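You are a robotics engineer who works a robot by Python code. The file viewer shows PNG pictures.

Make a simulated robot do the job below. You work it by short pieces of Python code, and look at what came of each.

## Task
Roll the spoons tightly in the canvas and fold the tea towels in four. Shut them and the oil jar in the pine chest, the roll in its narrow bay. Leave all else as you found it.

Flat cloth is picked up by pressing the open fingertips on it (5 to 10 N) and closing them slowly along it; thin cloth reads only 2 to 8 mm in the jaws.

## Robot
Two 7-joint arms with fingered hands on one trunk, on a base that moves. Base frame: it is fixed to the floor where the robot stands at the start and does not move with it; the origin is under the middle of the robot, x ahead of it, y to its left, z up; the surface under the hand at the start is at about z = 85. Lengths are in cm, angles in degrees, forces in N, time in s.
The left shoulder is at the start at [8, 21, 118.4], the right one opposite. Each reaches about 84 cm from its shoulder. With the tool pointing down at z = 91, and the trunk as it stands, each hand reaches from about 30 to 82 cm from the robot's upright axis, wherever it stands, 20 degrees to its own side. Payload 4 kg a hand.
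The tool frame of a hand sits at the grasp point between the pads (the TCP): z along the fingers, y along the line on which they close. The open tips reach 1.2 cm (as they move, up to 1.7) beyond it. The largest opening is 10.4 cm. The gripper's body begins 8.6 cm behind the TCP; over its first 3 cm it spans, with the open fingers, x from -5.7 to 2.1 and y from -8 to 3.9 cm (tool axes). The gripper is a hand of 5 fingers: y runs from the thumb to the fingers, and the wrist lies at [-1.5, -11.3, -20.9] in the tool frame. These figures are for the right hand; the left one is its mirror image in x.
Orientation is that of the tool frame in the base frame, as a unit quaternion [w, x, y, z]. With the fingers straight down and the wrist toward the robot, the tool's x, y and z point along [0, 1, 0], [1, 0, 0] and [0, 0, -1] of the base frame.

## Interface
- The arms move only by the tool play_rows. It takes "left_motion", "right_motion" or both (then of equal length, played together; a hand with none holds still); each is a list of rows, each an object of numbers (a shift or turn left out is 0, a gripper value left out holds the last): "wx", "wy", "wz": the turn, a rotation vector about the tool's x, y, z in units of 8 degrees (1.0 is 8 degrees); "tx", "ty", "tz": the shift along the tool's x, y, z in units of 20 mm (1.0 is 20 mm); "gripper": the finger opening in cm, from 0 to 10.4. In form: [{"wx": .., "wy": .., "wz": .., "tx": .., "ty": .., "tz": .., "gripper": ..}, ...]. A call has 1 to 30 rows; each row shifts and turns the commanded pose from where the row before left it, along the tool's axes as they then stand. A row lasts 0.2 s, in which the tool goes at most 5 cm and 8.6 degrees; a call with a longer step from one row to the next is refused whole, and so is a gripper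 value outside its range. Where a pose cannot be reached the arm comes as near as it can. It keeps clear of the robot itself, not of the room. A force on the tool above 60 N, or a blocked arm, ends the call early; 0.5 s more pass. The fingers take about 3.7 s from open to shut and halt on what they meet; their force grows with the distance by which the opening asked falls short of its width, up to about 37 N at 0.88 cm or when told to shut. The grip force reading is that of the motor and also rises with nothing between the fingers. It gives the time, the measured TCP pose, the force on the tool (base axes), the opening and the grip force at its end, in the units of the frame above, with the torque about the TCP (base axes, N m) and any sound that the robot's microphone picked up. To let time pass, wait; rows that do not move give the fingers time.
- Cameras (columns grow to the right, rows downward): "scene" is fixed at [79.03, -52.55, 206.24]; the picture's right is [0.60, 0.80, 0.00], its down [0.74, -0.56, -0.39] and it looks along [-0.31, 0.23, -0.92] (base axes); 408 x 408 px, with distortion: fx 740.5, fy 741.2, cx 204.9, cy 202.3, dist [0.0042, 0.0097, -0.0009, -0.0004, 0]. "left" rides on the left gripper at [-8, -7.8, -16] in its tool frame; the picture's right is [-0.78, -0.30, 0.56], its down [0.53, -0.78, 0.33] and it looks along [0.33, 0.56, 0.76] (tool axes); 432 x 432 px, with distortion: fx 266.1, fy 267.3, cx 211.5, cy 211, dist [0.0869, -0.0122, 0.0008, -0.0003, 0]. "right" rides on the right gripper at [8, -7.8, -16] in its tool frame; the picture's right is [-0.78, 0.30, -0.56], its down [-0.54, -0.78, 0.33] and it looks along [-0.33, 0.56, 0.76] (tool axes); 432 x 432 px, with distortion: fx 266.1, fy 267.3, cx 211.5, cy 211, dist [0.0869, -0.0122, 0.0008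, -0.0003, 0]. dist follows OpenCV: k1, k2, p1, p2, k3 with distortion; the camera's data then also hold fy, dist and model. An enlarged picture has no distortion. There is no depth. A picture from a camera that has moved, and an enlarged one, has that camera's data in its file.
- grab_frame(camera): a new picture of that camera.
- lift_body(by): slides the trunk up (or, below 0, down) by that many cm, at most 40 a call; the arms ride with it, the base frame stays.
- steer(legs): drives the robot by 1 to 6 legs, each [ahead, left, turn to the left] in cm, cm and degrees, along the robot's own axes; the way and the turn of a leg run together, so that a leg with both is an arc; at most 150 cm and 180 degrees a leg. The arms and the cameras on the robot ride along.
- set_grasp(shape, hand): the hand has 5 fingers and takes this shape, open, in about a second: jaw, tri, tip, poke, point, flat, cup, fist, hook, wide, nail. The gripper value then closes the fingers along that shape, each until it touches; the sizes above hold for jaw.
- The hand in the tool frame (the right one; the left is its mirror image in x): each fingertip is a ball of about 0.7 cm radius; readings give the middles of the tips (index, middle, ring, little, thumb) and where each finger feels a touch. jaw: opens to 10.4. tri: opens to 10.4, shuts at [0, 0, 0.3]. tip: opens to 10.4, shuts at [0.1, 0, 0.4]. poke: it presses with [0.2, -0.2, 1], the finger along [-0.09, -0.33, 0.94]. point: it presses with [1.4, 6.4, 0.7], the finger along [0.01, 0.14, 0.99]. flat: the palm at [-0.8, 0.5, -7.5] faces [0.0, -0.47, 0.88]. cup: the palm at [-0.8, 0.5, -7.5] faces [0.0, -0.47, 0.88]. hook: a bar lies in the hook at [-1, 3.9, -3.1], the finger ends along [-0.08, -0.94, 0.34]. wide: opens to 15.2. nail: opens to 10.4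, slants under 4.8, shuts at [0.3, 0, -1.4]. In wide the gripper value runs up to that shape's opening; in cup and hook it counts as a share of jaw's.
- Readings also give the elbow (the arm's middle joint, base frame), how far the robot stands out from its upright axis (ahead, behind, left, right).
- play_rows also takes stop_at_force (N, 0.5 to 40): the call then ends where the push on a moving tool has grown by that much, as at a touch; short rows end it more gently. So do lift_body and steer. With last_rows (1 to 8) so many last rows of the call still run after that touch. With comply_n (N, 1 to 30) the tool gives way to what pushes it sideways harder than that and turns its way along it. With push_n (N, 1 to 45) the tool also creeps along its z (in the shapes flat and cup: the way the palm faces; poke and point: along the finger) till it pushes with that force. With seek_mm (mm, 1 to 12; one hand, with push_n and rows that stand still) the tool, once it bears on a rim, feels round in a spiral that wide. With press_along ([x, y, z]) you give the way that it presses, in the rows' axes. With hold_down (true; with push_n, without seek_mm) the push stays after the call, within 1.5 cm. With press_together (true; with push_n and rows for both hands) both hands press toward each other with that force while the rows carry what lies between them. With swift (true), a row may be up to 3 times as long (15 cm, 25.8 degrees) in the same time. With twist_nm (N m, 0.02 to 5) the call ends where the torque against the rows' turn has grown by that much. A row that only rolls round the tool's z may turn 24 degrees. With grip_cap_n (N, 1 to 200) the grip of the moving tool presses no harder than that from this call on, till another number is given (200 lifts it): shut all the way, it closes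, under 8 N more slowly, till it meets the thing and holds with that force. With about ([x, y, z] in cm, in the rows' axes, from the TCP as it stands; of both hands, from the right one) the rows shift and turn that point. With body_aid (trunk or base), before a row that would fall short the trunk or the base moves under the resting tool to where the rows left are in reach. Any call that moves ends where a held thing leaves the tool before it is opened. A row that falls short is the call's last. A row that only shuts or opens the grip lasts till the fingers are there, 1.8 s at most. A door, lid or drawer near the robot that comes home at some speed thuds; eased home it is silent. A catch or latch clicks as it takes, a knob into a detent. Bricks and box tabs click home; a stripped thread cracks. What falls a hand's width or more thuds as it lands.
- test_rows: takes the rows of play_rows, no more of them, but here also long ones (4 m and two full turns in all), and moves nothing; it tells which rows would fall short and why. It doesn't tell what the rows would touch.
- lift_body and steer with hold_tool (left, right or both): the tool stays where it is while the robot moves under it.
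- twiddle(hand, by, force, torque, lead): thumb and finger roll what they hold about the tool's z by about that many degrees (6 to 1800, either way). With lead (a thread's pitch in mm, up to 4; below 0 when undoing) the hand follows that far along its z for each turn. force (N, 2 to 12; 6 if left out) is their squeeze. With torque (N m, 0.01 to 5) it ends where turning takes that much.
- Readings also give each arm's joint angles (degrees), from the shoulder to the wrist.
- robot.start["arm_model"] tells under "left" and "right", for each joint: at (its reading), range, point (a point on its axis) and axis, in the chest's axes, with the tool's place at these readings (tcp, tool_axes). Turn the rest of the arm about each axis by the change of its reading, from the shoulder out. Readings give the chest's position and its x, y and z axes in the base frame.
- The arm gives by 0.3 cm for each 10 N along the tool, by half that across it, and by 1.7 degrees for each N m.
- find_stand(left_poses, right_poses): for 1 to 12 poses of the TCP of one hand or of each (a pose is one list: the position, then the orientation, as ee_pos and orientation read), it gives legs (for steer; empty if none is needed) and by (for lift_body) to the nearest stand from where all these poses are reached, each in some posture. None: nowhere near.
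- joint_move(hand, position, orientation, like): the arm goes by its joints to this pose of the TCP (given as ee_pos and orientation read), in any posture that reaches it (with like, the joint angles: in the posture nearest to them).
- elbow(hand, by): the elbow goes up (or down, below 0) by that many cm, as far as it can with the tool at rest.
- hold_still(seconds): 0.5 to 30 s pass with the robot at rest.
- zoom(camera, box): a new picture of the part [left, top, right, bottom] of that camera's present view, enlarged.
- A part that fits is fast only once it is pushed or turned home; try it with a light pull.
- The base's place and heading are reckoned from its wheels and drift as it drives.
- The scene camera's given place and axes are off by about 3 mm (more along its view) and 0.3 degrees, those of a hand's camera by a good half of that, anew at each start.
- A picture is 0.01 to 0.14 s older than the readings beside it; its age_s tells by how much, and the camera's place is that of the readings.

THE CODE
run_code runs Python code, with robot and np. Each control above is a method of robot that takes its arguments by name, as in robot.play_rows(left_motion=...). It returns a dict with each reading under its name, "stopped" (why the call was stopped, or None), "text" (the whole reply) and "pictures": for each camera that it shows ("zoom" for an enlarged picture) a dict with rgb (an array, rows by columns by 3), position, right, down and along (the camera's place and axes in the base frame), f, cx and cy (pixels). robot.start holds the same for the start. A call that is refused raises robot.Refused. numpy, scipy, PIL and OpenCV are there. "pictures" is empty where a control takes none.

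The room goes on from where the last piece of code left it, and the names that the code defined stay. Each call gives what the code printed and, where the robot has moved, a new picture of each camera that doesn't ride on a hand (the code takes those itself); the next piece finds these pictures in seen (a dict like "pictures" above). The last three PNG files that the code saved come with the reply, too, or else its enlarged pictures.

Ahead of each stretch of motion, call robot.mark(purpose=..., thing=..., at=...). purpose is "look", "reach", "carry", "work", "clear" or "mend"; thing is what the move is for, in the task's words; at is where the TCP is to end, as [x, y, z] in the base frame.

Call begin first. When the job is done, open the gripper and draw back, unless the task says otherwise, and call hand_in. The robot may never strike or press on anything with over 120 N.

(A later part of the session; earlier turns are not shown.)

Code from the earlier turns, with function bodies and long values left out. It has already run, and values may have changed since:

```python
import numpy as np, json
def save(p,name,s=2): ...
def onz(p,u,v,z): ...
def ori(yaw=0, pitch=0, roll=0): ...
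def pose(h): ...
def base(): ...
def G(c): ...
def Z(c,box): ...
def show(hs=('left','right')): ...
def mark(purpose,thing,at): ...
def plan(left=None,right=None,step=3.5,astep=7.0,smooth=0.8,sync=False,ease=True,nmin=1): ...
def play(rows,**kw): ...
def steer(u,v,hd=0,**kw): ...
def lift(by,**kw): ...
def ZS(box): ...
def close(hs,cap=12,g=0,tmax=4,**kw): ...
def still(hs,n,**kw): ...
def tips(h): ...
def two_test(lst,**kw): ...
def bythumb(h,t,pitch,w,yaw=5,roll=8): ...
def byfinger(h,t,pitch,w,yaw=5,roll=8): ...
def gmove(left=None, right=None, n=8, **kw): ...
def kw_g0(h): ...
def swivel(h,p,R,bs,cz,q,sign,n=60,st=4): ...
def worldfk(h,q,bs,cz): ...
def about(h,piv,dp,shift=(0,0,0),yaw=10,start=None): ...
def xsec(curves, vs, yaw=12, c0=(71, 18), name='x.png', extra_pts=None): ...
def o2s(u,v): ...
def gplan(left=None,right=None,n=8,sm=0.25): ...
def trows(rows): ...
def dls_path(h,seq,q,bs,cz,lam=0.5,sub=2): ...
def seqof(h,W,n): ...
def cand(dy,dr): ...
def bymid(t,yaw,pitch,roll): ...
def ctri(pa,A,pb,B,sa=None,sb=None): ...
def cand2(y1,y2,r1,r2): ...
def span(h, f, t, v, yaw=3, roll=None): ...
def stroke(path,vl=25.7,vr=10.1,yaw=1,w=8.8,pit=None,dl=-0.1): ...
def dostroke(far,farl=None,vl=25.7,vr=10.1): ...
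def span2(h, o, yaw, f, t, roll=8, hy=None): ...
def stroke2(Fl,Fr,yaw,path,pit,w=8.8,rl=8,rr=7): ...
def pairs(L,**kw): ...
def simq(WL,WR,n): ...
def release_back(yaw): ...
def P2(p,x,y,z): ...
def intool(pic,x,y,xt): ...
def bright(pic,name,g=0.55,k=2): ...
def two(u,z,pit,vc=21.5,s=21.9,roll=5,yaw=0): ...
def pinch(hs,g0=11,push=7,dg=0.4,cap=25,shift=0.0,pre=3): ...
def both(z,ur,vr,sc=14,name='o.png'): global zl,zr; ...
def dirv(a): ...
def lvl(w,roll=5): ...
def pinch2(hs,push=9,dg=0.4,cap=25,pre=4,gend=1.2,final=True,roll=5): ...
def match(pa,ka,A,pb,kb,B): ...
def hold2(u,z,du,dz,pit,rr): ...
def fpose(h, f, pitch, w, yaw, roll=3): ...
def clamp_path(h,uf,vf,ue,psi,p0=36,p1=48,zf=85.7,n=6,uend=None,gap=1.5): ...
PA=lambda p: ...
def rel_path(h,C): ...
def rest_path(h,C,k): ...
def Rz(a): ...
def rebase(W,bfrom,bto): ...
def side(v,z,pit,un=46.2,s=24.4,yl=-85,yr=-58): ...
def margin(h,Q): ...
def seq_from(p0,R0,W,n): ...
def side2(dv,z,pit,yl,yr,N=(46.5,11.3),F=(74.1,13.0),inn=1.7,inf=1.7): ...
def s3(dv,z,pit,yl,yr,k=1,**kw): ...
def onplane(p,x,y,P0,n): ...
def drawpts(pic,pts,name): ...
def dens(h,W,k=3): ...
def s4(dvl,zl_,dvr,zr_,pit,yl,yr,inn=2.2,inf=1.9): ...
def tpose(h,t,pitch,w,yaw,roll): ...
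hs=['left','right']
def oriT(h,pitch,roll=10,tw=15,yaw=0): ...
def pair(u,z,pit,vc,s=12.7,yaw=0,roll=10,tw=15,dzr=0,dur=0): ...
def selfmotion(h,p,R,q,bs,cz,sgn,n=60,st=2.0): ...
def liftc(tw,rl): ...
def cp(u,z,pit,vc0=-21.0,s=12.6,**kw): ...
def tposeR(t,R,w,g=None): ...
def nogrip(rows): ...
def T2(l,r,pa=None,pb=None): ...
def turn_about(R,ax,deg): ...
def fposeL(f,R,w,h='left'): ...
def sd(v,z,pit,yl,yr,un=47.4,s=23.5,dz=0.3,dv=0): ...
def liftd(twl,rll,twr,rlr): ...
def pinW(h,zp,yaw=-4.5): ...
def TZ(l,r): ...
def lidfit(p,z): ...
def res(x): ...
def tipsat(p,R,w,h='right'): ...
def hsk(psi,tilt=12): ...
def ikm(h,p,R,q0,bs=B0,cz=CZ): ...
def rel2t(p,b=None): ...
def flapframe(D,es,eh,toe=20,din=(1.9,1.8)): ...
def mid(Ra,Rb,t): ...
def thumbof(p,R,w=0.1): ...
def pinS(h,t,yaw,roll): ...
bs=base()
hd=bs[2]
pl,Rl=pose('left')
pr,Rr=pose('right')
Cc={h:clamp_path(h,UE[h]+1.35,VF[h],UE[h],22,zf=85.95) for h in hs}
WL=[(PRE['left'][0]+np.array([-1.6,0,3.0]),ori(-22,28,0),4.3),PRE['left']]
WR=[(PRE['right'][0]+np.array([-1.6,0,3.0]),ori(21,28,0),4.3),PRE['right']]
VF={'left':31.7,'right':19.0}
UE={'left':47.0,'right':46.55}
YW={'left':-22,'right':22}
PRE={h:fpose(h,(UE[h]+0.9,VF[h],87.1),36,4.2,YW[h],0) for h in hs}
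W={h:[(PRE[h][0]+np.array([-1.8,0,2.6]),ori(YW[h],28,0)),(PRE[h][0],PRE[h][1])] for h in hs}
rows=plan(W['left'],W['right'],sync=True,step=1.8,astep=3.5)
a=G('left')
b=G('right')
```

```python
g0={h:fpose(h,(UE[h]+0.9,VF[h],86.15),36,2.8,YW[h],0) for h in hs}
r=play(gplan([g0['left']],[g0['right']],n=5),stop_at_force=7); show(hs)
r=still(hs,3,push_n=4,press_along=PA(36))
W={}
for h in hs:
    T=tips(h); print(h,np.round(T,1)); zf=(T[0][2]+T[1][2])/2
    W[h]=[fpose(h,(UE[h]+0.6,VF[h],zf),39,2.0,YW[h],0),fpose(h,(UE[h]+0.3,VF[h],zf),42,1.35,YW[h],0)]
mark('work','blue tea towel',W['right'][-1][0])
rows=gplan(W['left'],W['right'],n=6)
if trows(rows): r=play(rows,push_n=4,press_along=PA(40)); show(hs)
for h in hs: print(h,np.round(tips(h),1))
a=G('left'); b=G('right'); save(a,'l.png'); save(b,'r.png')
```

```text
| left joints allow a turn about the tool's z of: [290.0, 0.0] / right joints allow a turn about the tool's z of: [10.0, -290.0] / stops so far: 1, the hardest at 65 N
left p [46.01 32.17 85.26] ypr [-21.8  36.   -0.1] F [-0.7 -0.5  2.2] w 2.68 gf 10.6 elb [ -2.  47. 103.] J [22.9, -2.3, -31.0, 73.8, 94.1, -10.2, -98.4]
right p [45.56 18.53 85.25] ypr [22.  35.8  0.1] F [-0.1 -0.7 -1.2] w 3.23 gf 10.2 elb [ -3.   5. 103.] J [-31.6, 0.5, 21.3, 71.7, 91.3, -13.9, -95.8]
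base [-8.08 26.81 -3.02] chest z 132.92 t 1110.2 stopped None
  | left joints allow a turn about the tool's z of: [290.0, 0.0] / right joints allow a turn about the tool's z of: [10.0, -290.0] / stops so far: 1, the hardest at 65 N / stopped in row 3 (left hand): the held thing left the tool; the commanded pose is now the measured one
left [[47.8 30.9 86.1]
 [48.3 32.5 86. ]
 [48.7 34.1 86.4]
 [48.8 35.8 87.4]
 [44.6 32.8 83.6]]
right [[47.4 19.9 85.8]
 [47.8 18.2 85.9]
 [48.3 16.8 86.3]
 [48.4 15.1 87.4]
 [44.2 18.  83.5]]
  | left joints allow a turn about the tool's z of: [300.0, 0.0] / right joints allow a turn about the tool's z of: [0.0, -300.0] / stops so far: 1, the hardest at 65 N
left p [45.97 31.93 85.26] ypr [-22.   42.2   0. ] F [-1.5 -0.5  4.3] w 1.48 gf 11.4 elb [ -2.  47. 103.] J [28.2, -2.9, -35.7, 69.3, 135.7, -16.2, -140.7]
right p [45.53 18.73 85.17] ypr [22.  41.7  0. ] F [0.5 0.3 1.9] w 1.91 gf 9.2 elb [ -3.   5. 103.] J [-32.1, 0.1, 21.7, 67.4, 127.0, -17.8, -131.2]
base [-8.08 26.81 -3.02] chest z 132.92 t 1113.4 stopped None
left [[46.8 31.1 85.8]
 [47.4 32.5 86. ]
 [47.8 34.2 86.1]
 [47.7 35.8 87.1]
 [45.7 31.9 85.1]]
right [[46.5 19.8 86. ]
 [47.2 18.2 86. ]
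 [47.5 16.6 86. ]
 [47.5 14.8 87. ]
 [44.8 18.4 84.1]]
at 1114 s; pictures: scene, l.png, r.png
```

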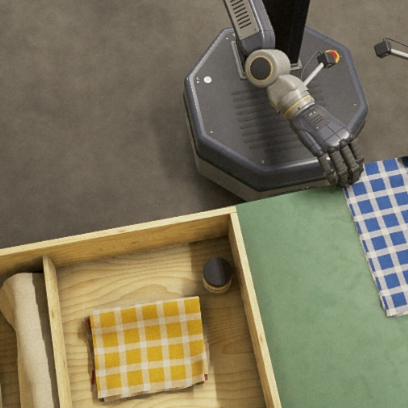

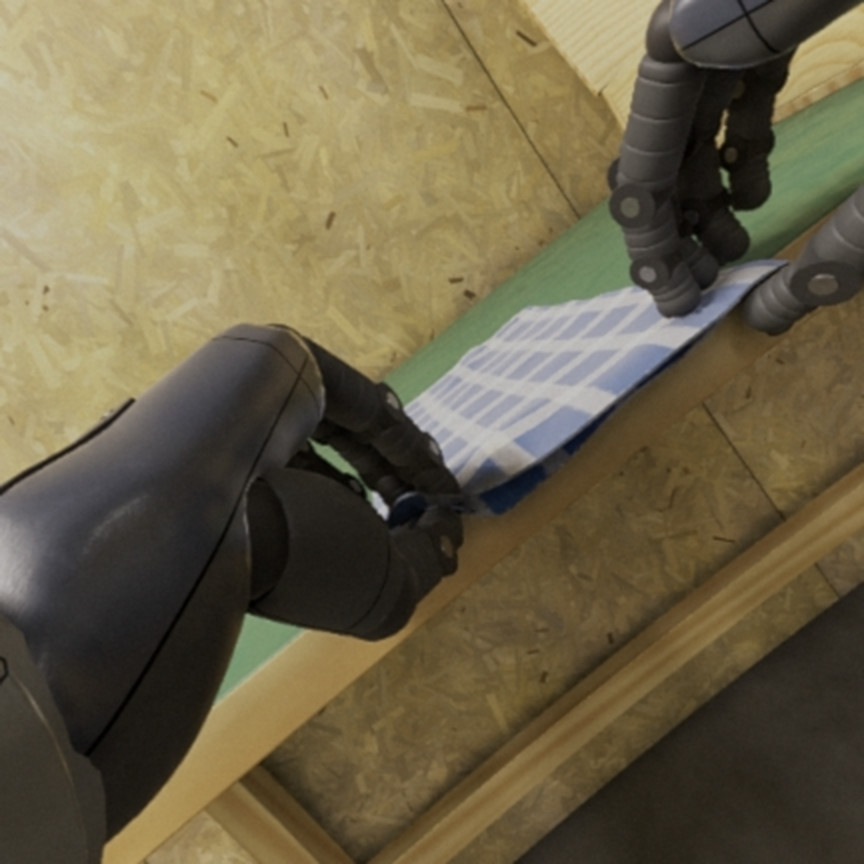

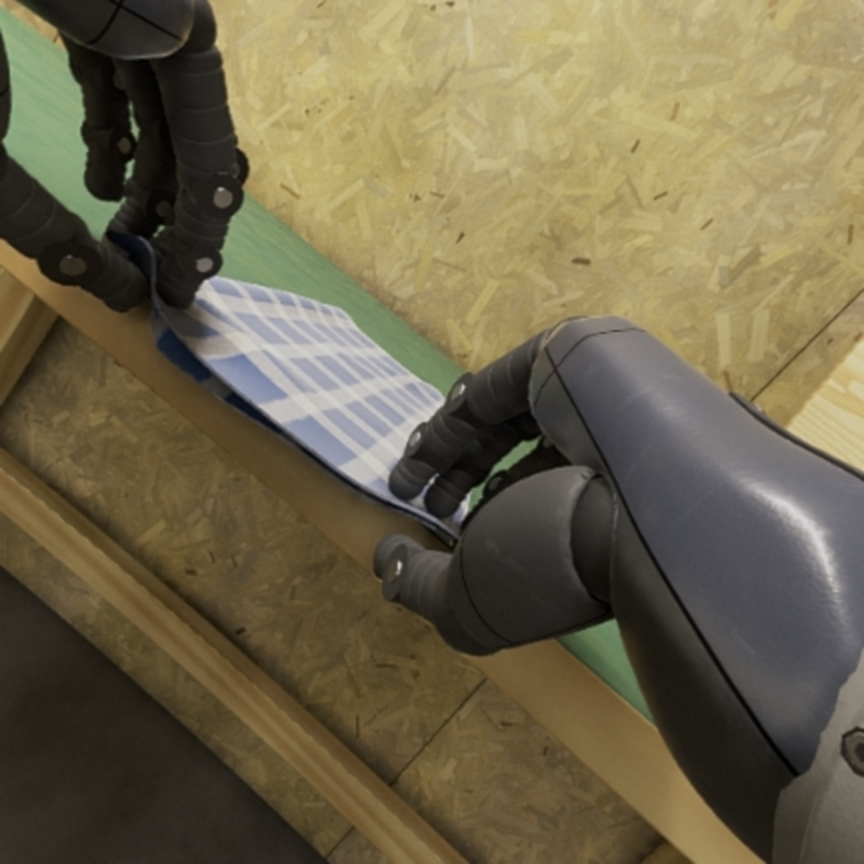

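```python
za=Z('left',[180,205,280,305]); zb=Z('right',[165,205,265,305]); zc=Z('right',[35,95,135,195]); save(za,'za.png'); save(zb,'zb.png'); save(zc,'zc.png')
```

```text
at 1114 s; pictures: za.png, zb.png, zc.png
```

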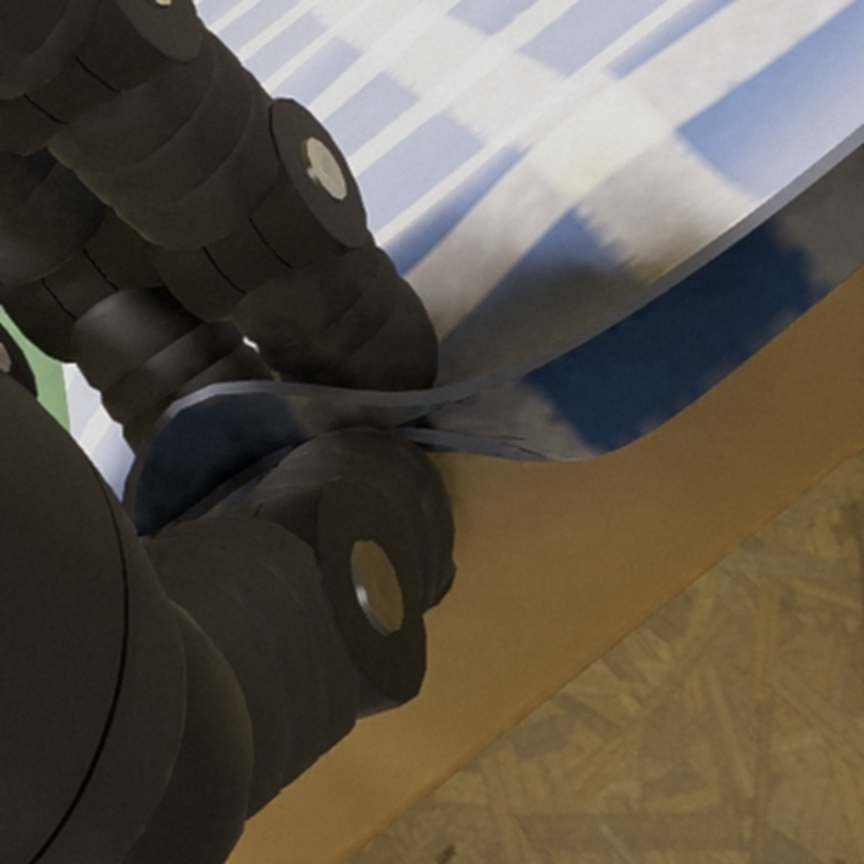

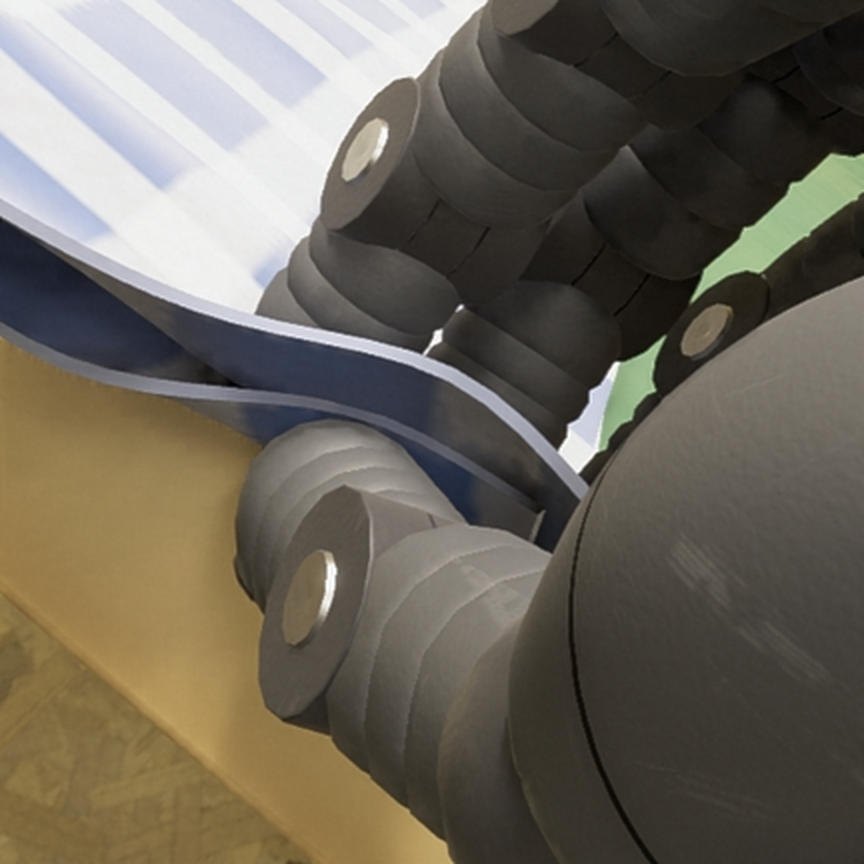

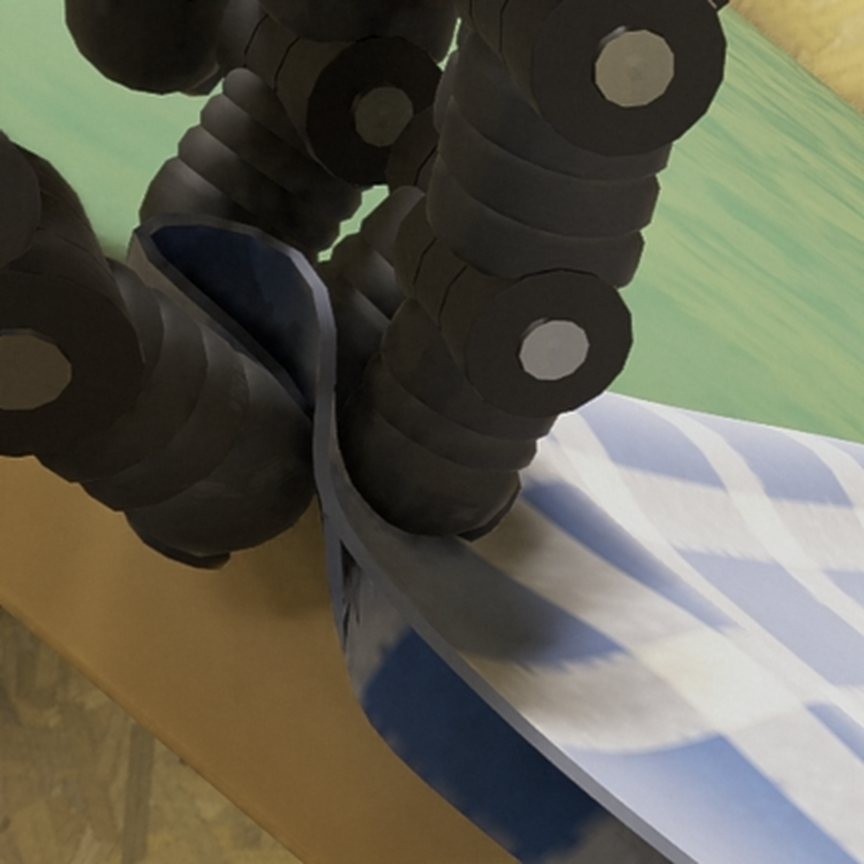

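```python
W={h:[fpose(h,(UE[h]+0.25,VF[h],86.0),43,0.7,YW[h],0)] for h in hs}
rows=gplan(W['left'],W['right'],n=2)
r=play(rows,grip_cap_n=15); r=close(hs,15,0,0); show(hs)
za=Z('left',[180,205,280,305]); zb=Z('right',[165,205,265,305]); save(za,'za.png'); save(zb,'zb.png')
vc=(pose('left')[0][1]+pose('right')[0][1])/2; sp=pose('left')[0][1]-pose('right')[0][1]; print(vc,sp)
PL=[pair(45.2,88.5,38,vc,s=sp,roll=12,tw=16,yaw=-2),pair(46.3,94,27,vc,s=sp,roll=10,tw=14,yaw=-2),pair(49,103,17,vc,s=sp+0.2,yaw=-2),pair(53,114,10,vc,s=sp+0.3,yaw=-3)]
simq([(p[0][0],p[0][1],0) for p in PL],[(p[1][0],p[1][1],0) for p in PL],16)
rows=plan([p[0] for p in PL],[p[1] for p in PL],sync=True,step=3.0,astep=5); print(trows(rows))
```

```text
| left joints allow a turn about the tool's z of: [300.0, 0.0] / right joints allow a turn about the tool's z of: [0.0, -300.0] / stops so far: 1, the hardest at 65 N
  | left joints allow a turn about the tool's z of: [300.0, 0.0] / right joints allow a turn about the tool's z of: [0.0, -300.0] / stops so far: 1, the hardest at 65 N
left p [46.2  31.85 85.49] ypr [-22.   43.1   0.1] F [-1.7 -0.8  3.5] w 0.56 gf 14.9 elb [ -2.  47. 103.] J [28.7, -2.5, -36.4, 68.8, 139.1, -16.9, -143.8]
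right p [45.77 18.89 85.58] ypr [21.7 43.   0.1] F [-1.9 -0.9  3.6] w 0.64 gf 14.9 elb [ -3.   5. 103.] J [-32.4, 0.2, 21.5, 67.1, 132.0, -18.3, -136.0]
base [-8.08 26.81 -3.02] chest z 132.92 t 1115.7 stopped None
25.36895152126101 12.954852747492279
left
[[  19.   -5.  -27.   79.   95.  -10. -100.]
 [  26.    2.  -39.   92.    9.  -29.   -7.]
 [  21.   22.  -39.   98.   13.  -59.    8.]
 [  15.   48.  -33.   90.   27.  -79.   14.]]
right
[[ -38.   -3.   22.   77.  108.   -5. -109.]
 [ -33.    3.   19.   91.    8.  -29.   -8.]
 [ -29.   21.   21.   96.    7.  -61.  -10.]
 [ -25.   46.   19.   88.   -0.  -84.   -8.]]
True
at 1116 s; pictures: scene, za.png, zb.png
```

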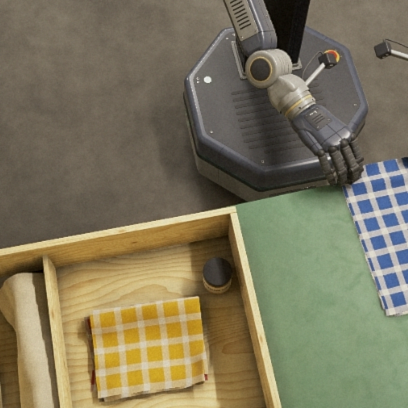

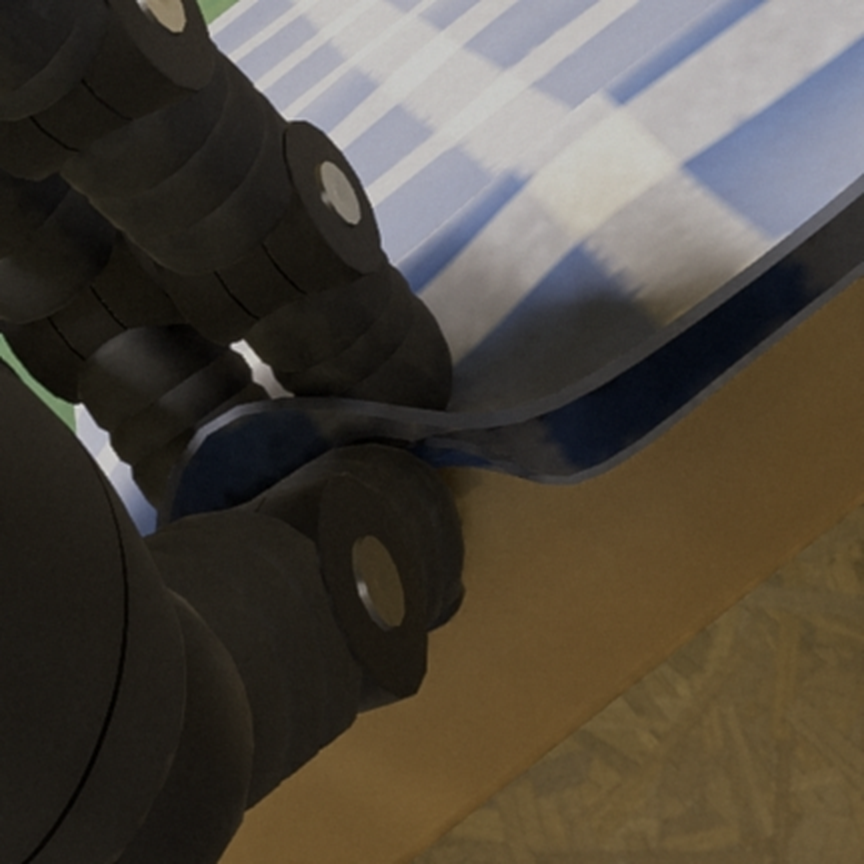

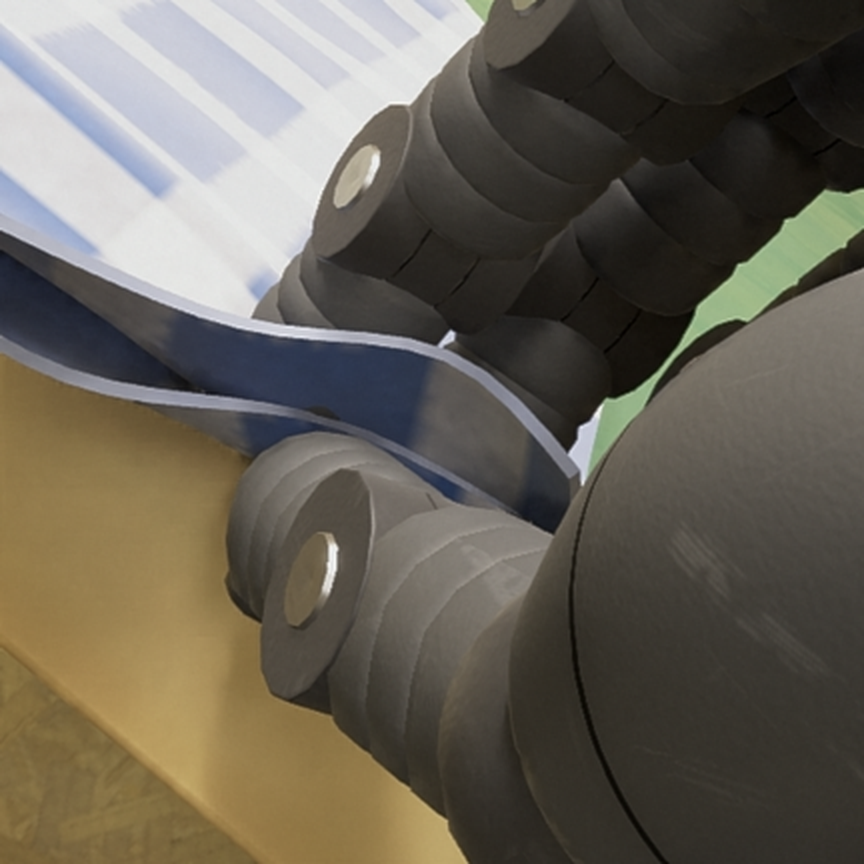

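```python
WL=[(PL[0][0][0],ori(-22.5,37,0)),(PL[1][0][0],ori(-21,26,-1)),PL[2][0],PL[3][0]]
WR=[(PL[0][1][0],ori(21,37,0)),(PL[1][1][0],ori(18,26,1)),PL[2][1],PL[3][1]]
simq([(w[0],w[1],0) for w in WL],[(w[0],w[1],0) for w in WR],16)
mark('carry','blue tea towel',WR[-1][0])
rows=plan(WL,WR,sync=True,step=2.8,astep=4.5)
if trows(rows): play(rows); show(hs)
a=G('left'); b=G('right'); save(a,'l.png'); save(b,'r.png')
```

```text
left
[[ 20.  -4. -28.  81.  71. -11. -75.]
 [ 24.   4. -37.  93.  12. -33. -10.]
 [ 19.  21. -36.  98.  13. -59.   7.]
 [ 14.  47. -30.  90.  25. -80.  12.]]
right
[[-34.  -1.  21.  78.  73. -12. -75.]
 [-33.   5.  21.  91.  14. -34. -17.]
 [-30.  21.  22.  96.   6. -61. -11.]
 [-26.  46.  21.  88.  -1. -84.  -9.]]
  | left joints allow a turn about the tool's z of: [130.0, -150.0] / right joints allow a turn about the tool's z of: [150.0, -130.0] / stops so far: 1, the hardest at 65 N
left p [ 53.46  32.03 114.  ] ypr [-18.1  12.   -7.5] F [-1.5 -0.6  1. ] w 0.36 gf 14.9 elb [ 21.  52. 111.] J [12.6, 46.5, -27.8, 90.7, 24.9, -80.9, 11.1]
right p [ 52.56  18.78 113.95] ypr [12.6 12.5  6.9] F [-2.   0.   1.2] w 0.42 gf 15.2 elb [ 17.  14. 110.] J [-25.7, 44.7, 19.8, 90.5, -0.5, -84.6, -8.9]
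base [-8.08 26.81 -3.02] chest z 132.96 t 1119.2 stopped None
at 1120 s; pictures: scene, l.png, r.png
```

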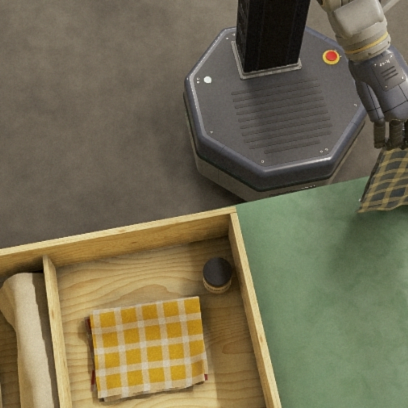

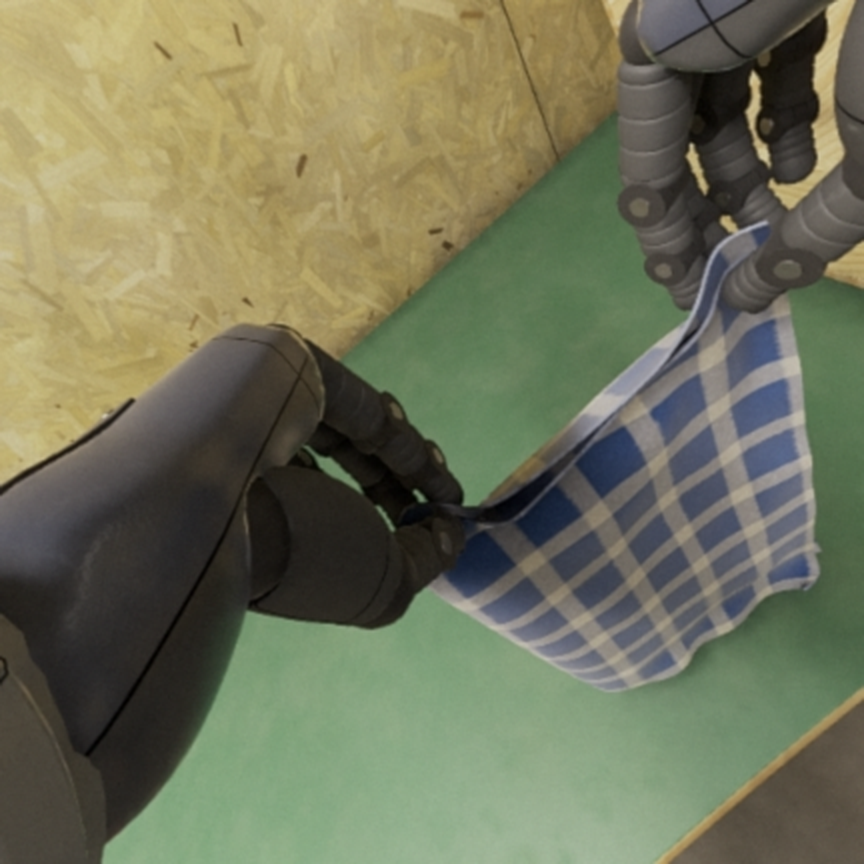

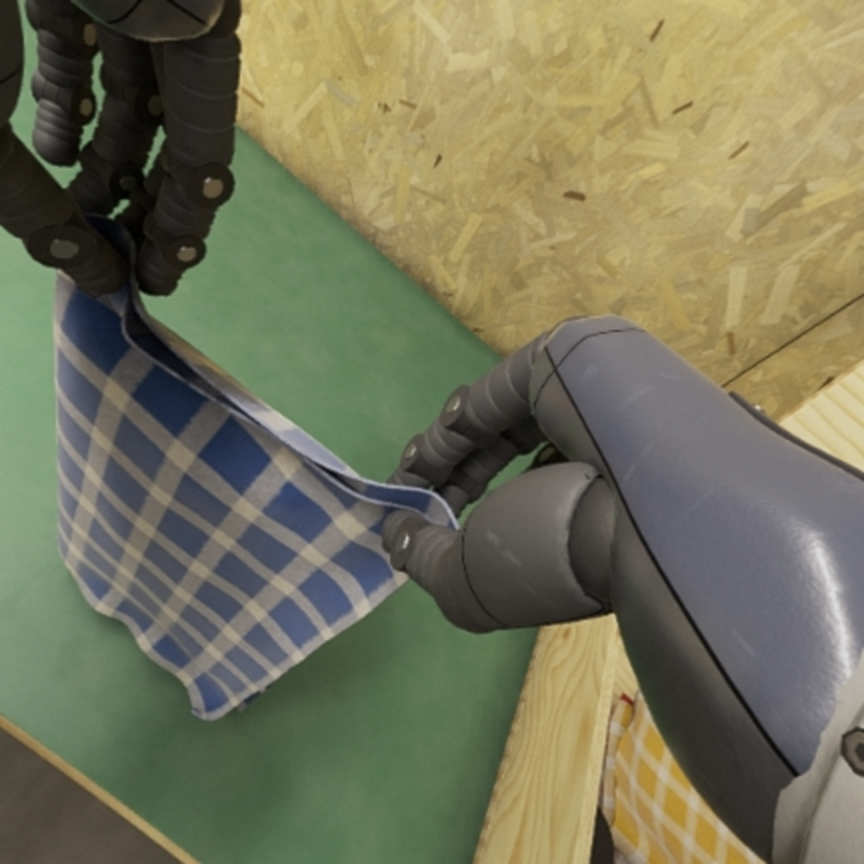

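```python
za=Z('left',[340,235,431,326]); zb=Z('right',[65,295,155,385]); save(za,'za.png'); save(zb,'zb.png')
s=ZS([335,140,408,230]); save(s,'s.png')
```

```text
at 1121 s; pictures: za.png, zb.png, s.png
```

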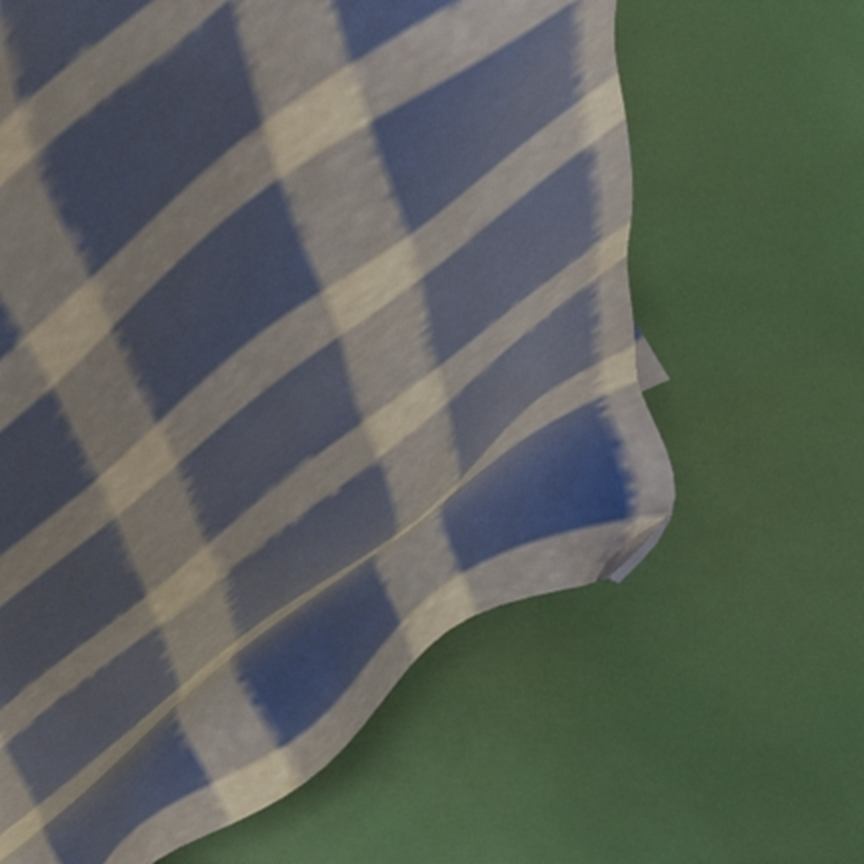

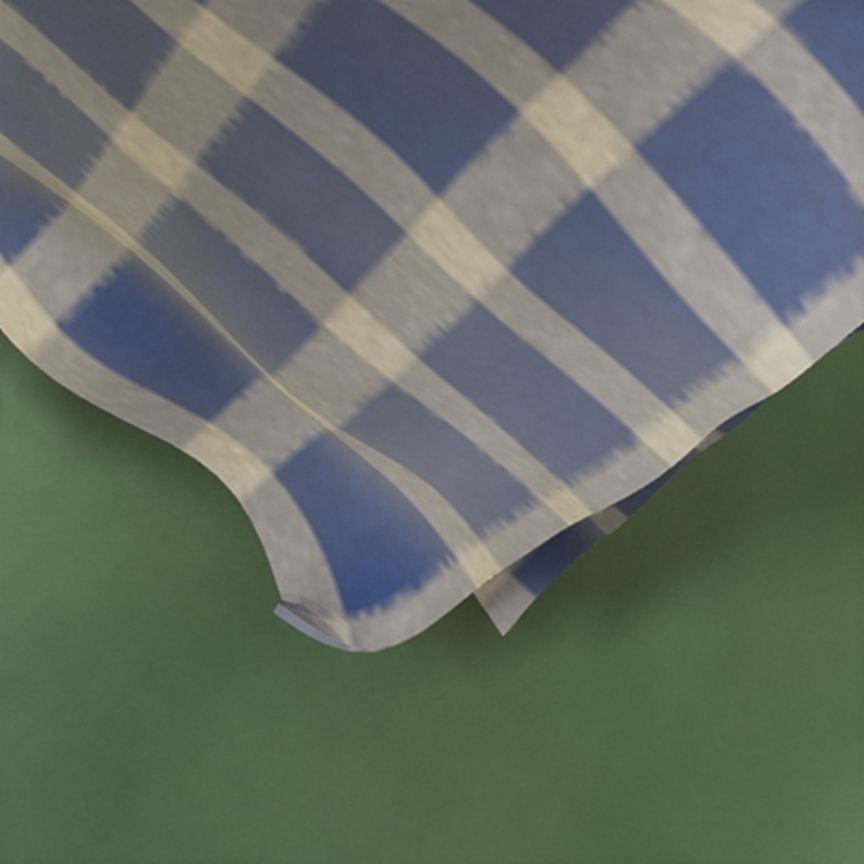

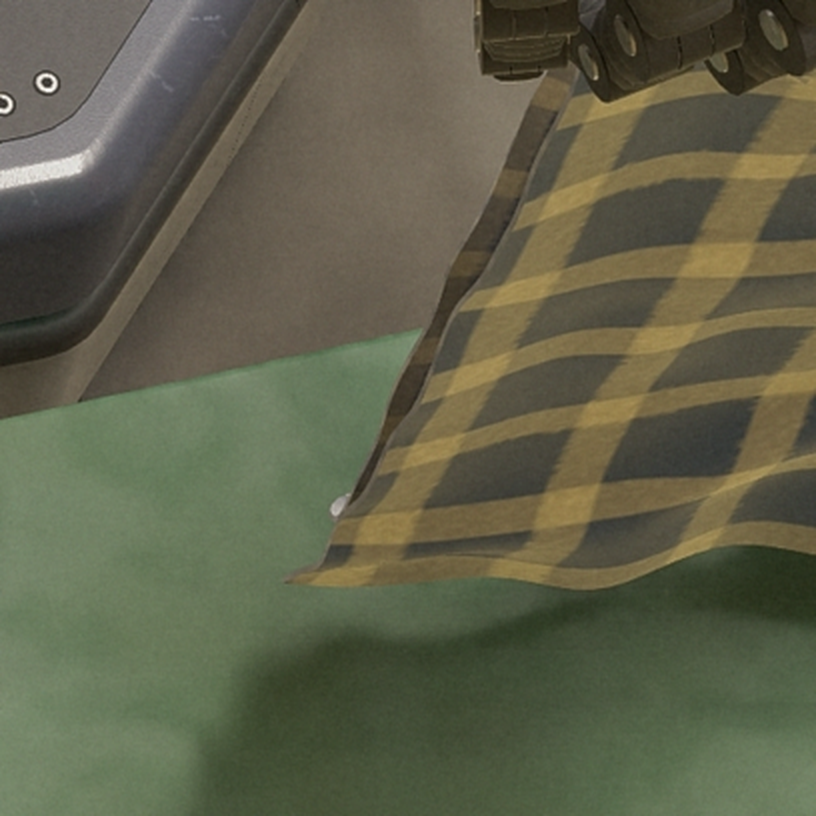

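```python
mark('carry','blue tea towel',(76,-28.6,125))
r=lift(11); r=steer(15.0,-19.8,-4); show(hs)
a=G('left'); b=G('right'); save(a,'l.png'); save(b,'r.png')
both(88.5,(50,90),(-45,0),14,'both.png')
```

```text
| stops so far: 1, the hardest at 65 N
  | stops so far: 1, the hardest at 65 N
left p [ 76.73 -16.79 124.95] ypr [-20.3  12.2  -7.3] F [-2.3 -1.5  0.3] w 0.36 gf 14.7 elb [ 45.   4. 122.] J [12.4, 46.3, -27.5, 90.9, 24.5, -80.9, 10.9]
right p [ 75.42 -30.04 124.93] ypr [10.5 12.6  6.9] F [ 0.5  1.  -0.5] w 0.42 gf 14.9 elb [ 40. -34. 121.] J [-26.1, 44.8, 20.5, 90.5, -0.7, -84.5, -9.3]
base [ 14.72 -19.79  -4.72] chest z 143.91 t 1126.5 stopped None
at 1127 s; pictures: scene, l.png, r.png, both.png
```

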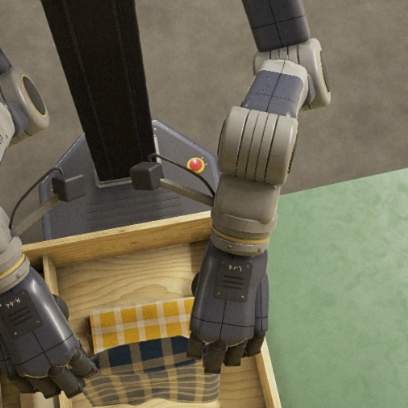

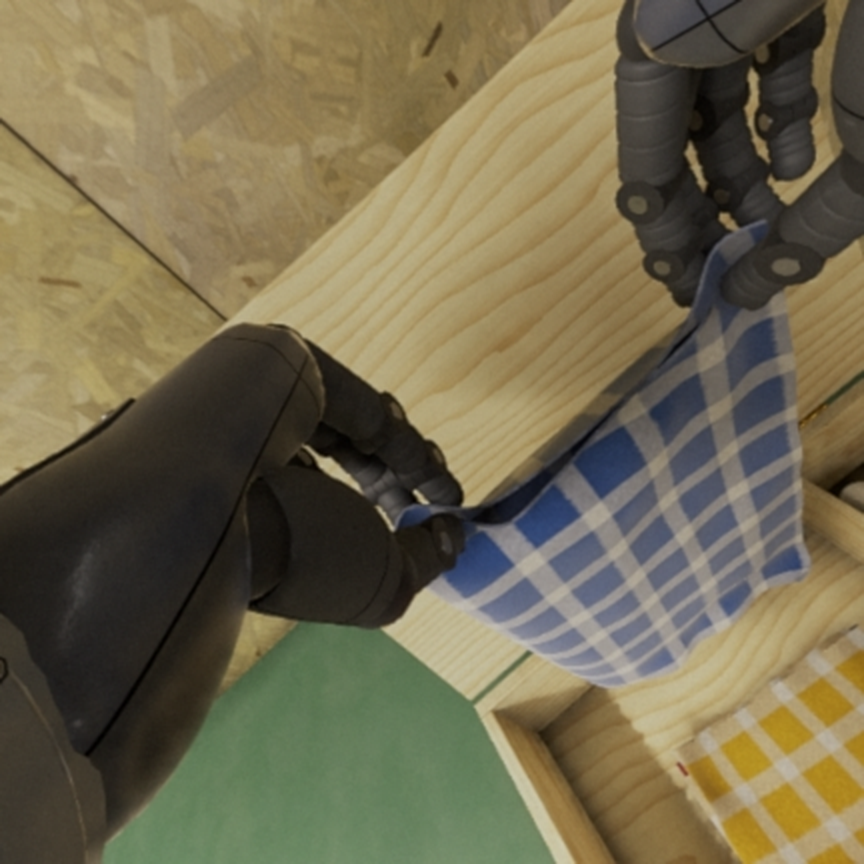

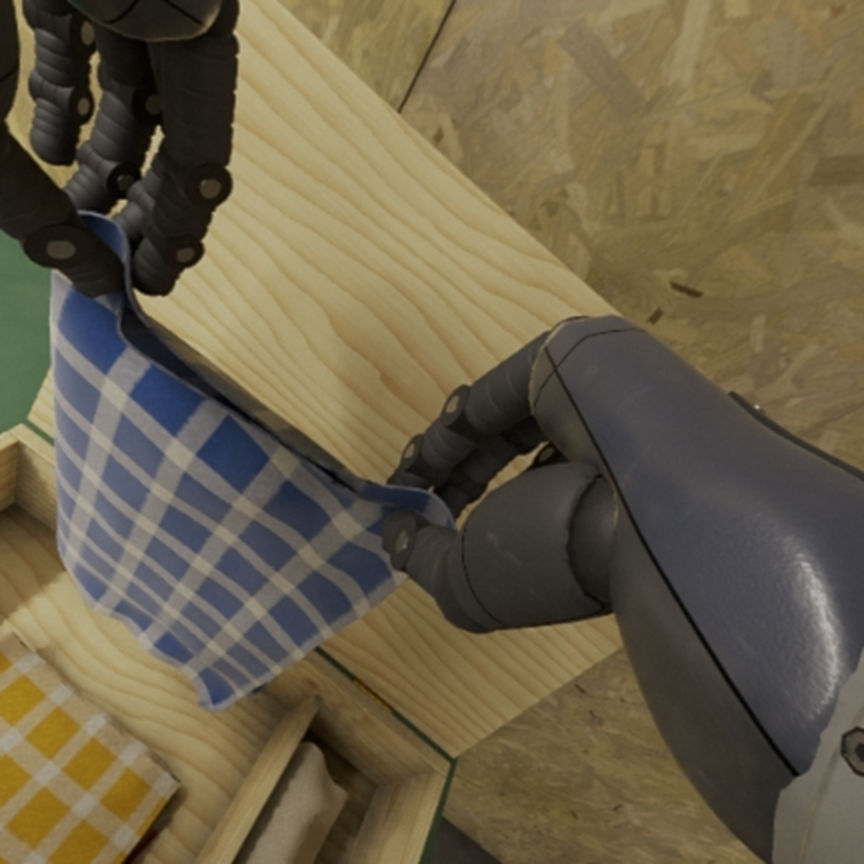

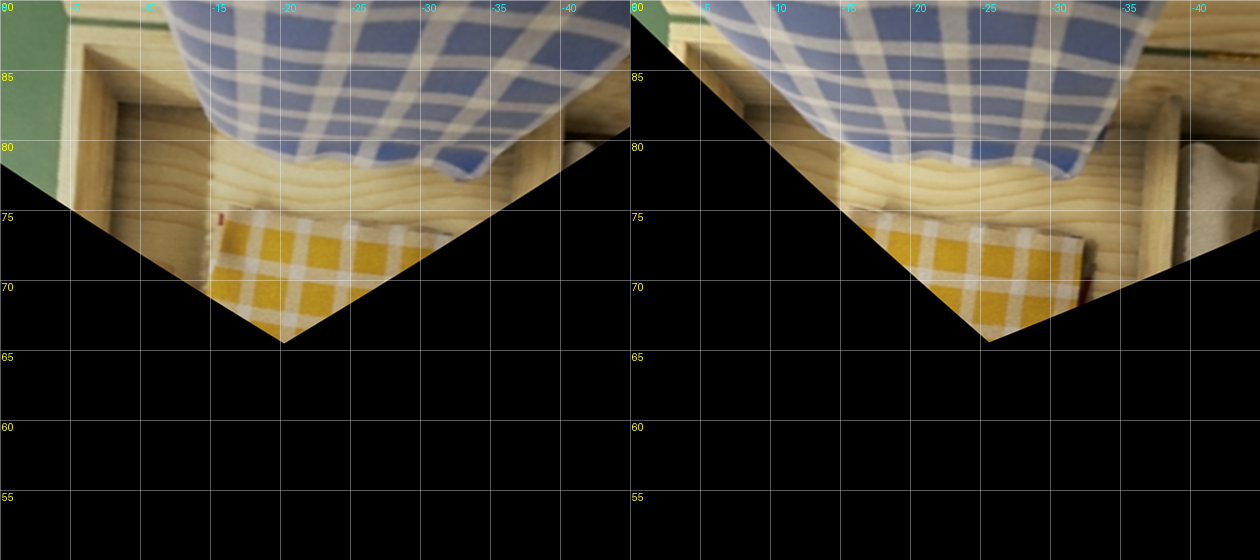

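```python
def cp2(u,z,pit,s=13.25,vc0=-23.0): return pair(u,z,pit,vc0-0.1*(u-66),s=s,yaw=-6)
r=lift(-8.3)
P=[cp2(74.3,115.0,12),cp2(67.5,111.3,10),cp2(61.5,107.2,8)]
mark('work','blue tea towel',P[-1][1][0])
rows=plan([p[0] for p in P],[p[1] for p in P],sync=True,step=2.0,astep=4)
if trows(rows): play(rows); show(hs)
a=G('left'); b=G('right'); save(a,'l.png'); save(b,'r.png')
s=ZS([40,230,280,408]); save(s,'s.png')
```

```text
| stops so far: 1, the hardest at 65 N
  | left joints allow a turn about the tool's z of: [210.0, -70.0] / right joints allow a turn about the tool's z of: [210.0, -220.0] / stops so far: 1, the hardest at 65 N
left p [ 62.19 -15.95 107.09] ypr [-20.8  10.3  -7.5] F [-1.4 -0.3  1.9] w 0.36 gf 14.6 elb [ 29.   2. 106.] J [18.9, 11.3, -33.1, 117.3, 12.0, -78.8, 5.2]
right p [ 60.8  -29.15 107.12] ypr [ 9.  10.3  7.6] F [0.9 0.9 0.3] w 0.42 gf 15.1 elb [ 24. -39. 106.] J [-36.4, 10.5, 20.5, 117.0, 1.9, -79.2, 3.1]
base [ 14.71 -19.79  -4.72] chest z 135.66 t 1131.7 stopped None
at 1132 s; pictures: scene, l.png, r.png, s.png
```

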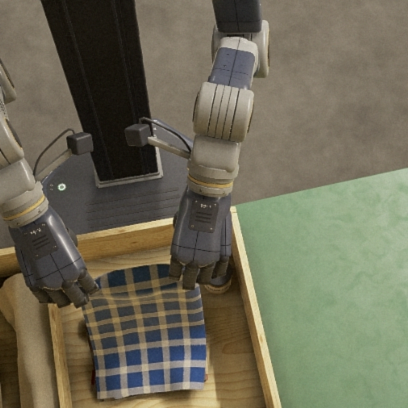

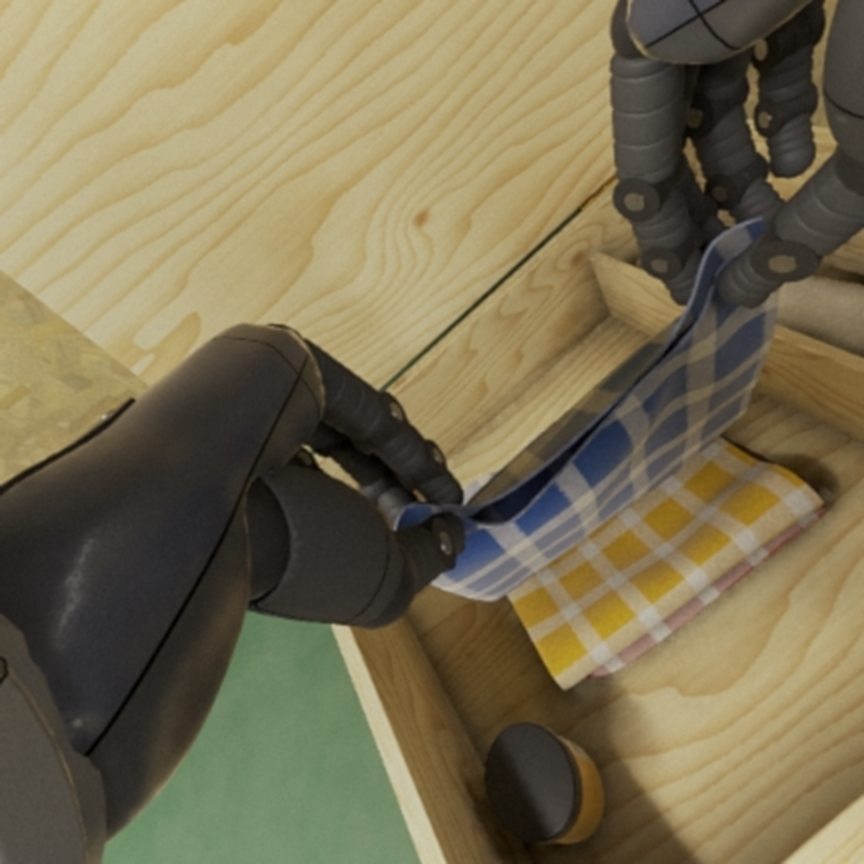

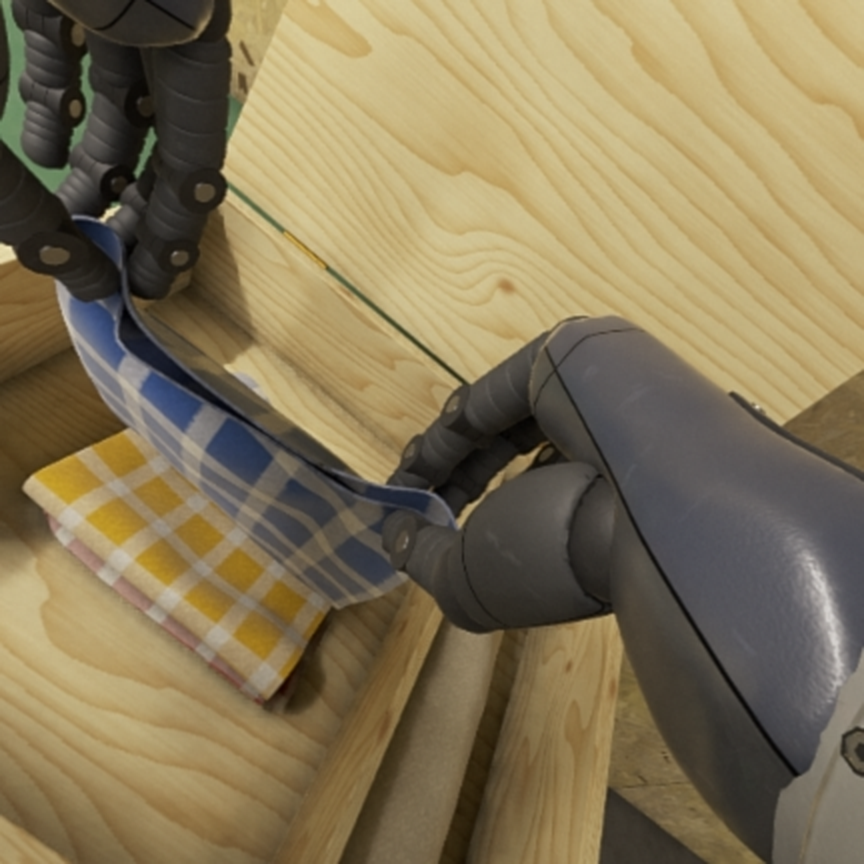

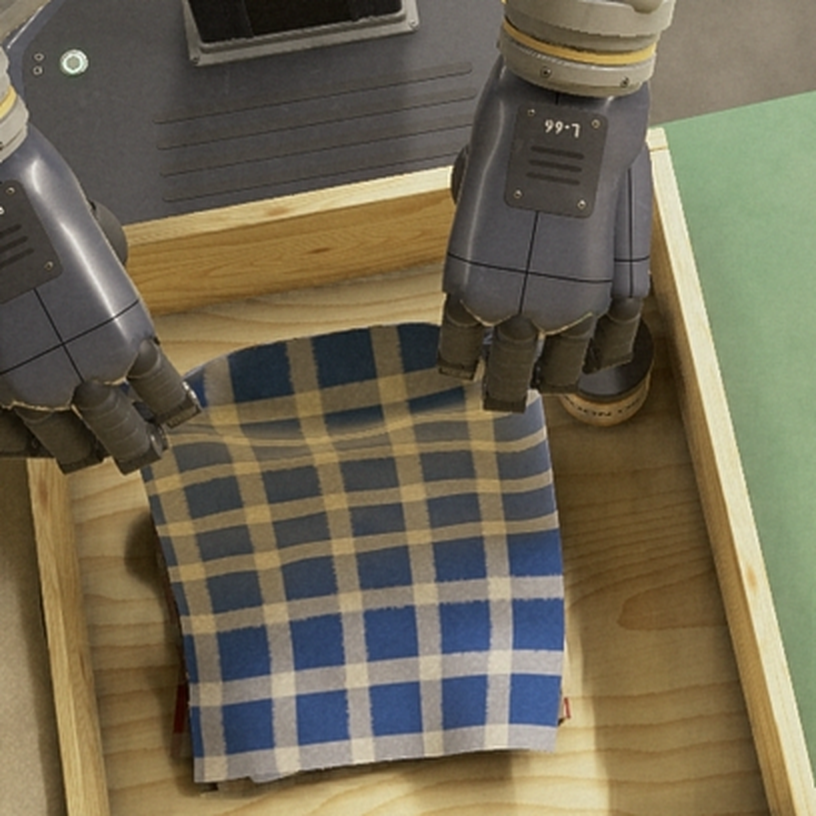

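```python
uh=74.7
def cp3(u,z,pit,s=13.25,vc0=-23.0): return pair(u,z,pit,vc0-0.1*(u-66),s=s,yaw=-7)
P=[cp3(57,102.4,5)]+[cp3(uh+du,z,p) for du,z,p in ((-16.0,100.4,3),(-13.2,99.4,-1),(-10.2,98.3,-7),(-7.0,96.5,-13),(-4.4,94.1,-17))]
mark('work','blue tea towel',P[-1][1][0])
rows=plan([p[0] for p in P],[p[1] for p in P],sync=True,step=1.8,astep=4)
if trows(rows): play(rows); show(hs)
a=G('left'); b=G('right'); save(a,'l.png'); save(b,'r.png')
both(90.3,(54,80),(-40,-10),20,'both.png')
```

```text
| left joints allow a turn about the tool's z of: [70.0, -100.0] / right joints allow a turn about the tool's z of: [100.0, -80.0] / stops so far: 1, the hardest at 65 N
left p [ 71.03 -16.9   94.11] ypr [-22.7 -13.9 -14.1] F [-2.1  1.1  2.1] w 0.23 gf 15.0 elb [ 40.   3. 110.] J [11.6, 35.2, -31.5, 67.6, 29.3, -74.4, 5.3]
right p [ 69.49 -30.03  94.14] ypr [  8.2 -14.1  14.2] F [-0.7 -0.2 -0.7] w 0.41 gf 14.6 elb [ 35. -35. 110.] J [-25.7, 32.9, 25.3, 69.5, 2.4, -78.5, -5.3]
base [ 14.72 -19.79  -4.72] chest z 135.66 t 1135.4 stopped None
at 1135 s; pictures: scene, l.png, r.png, both.png
```

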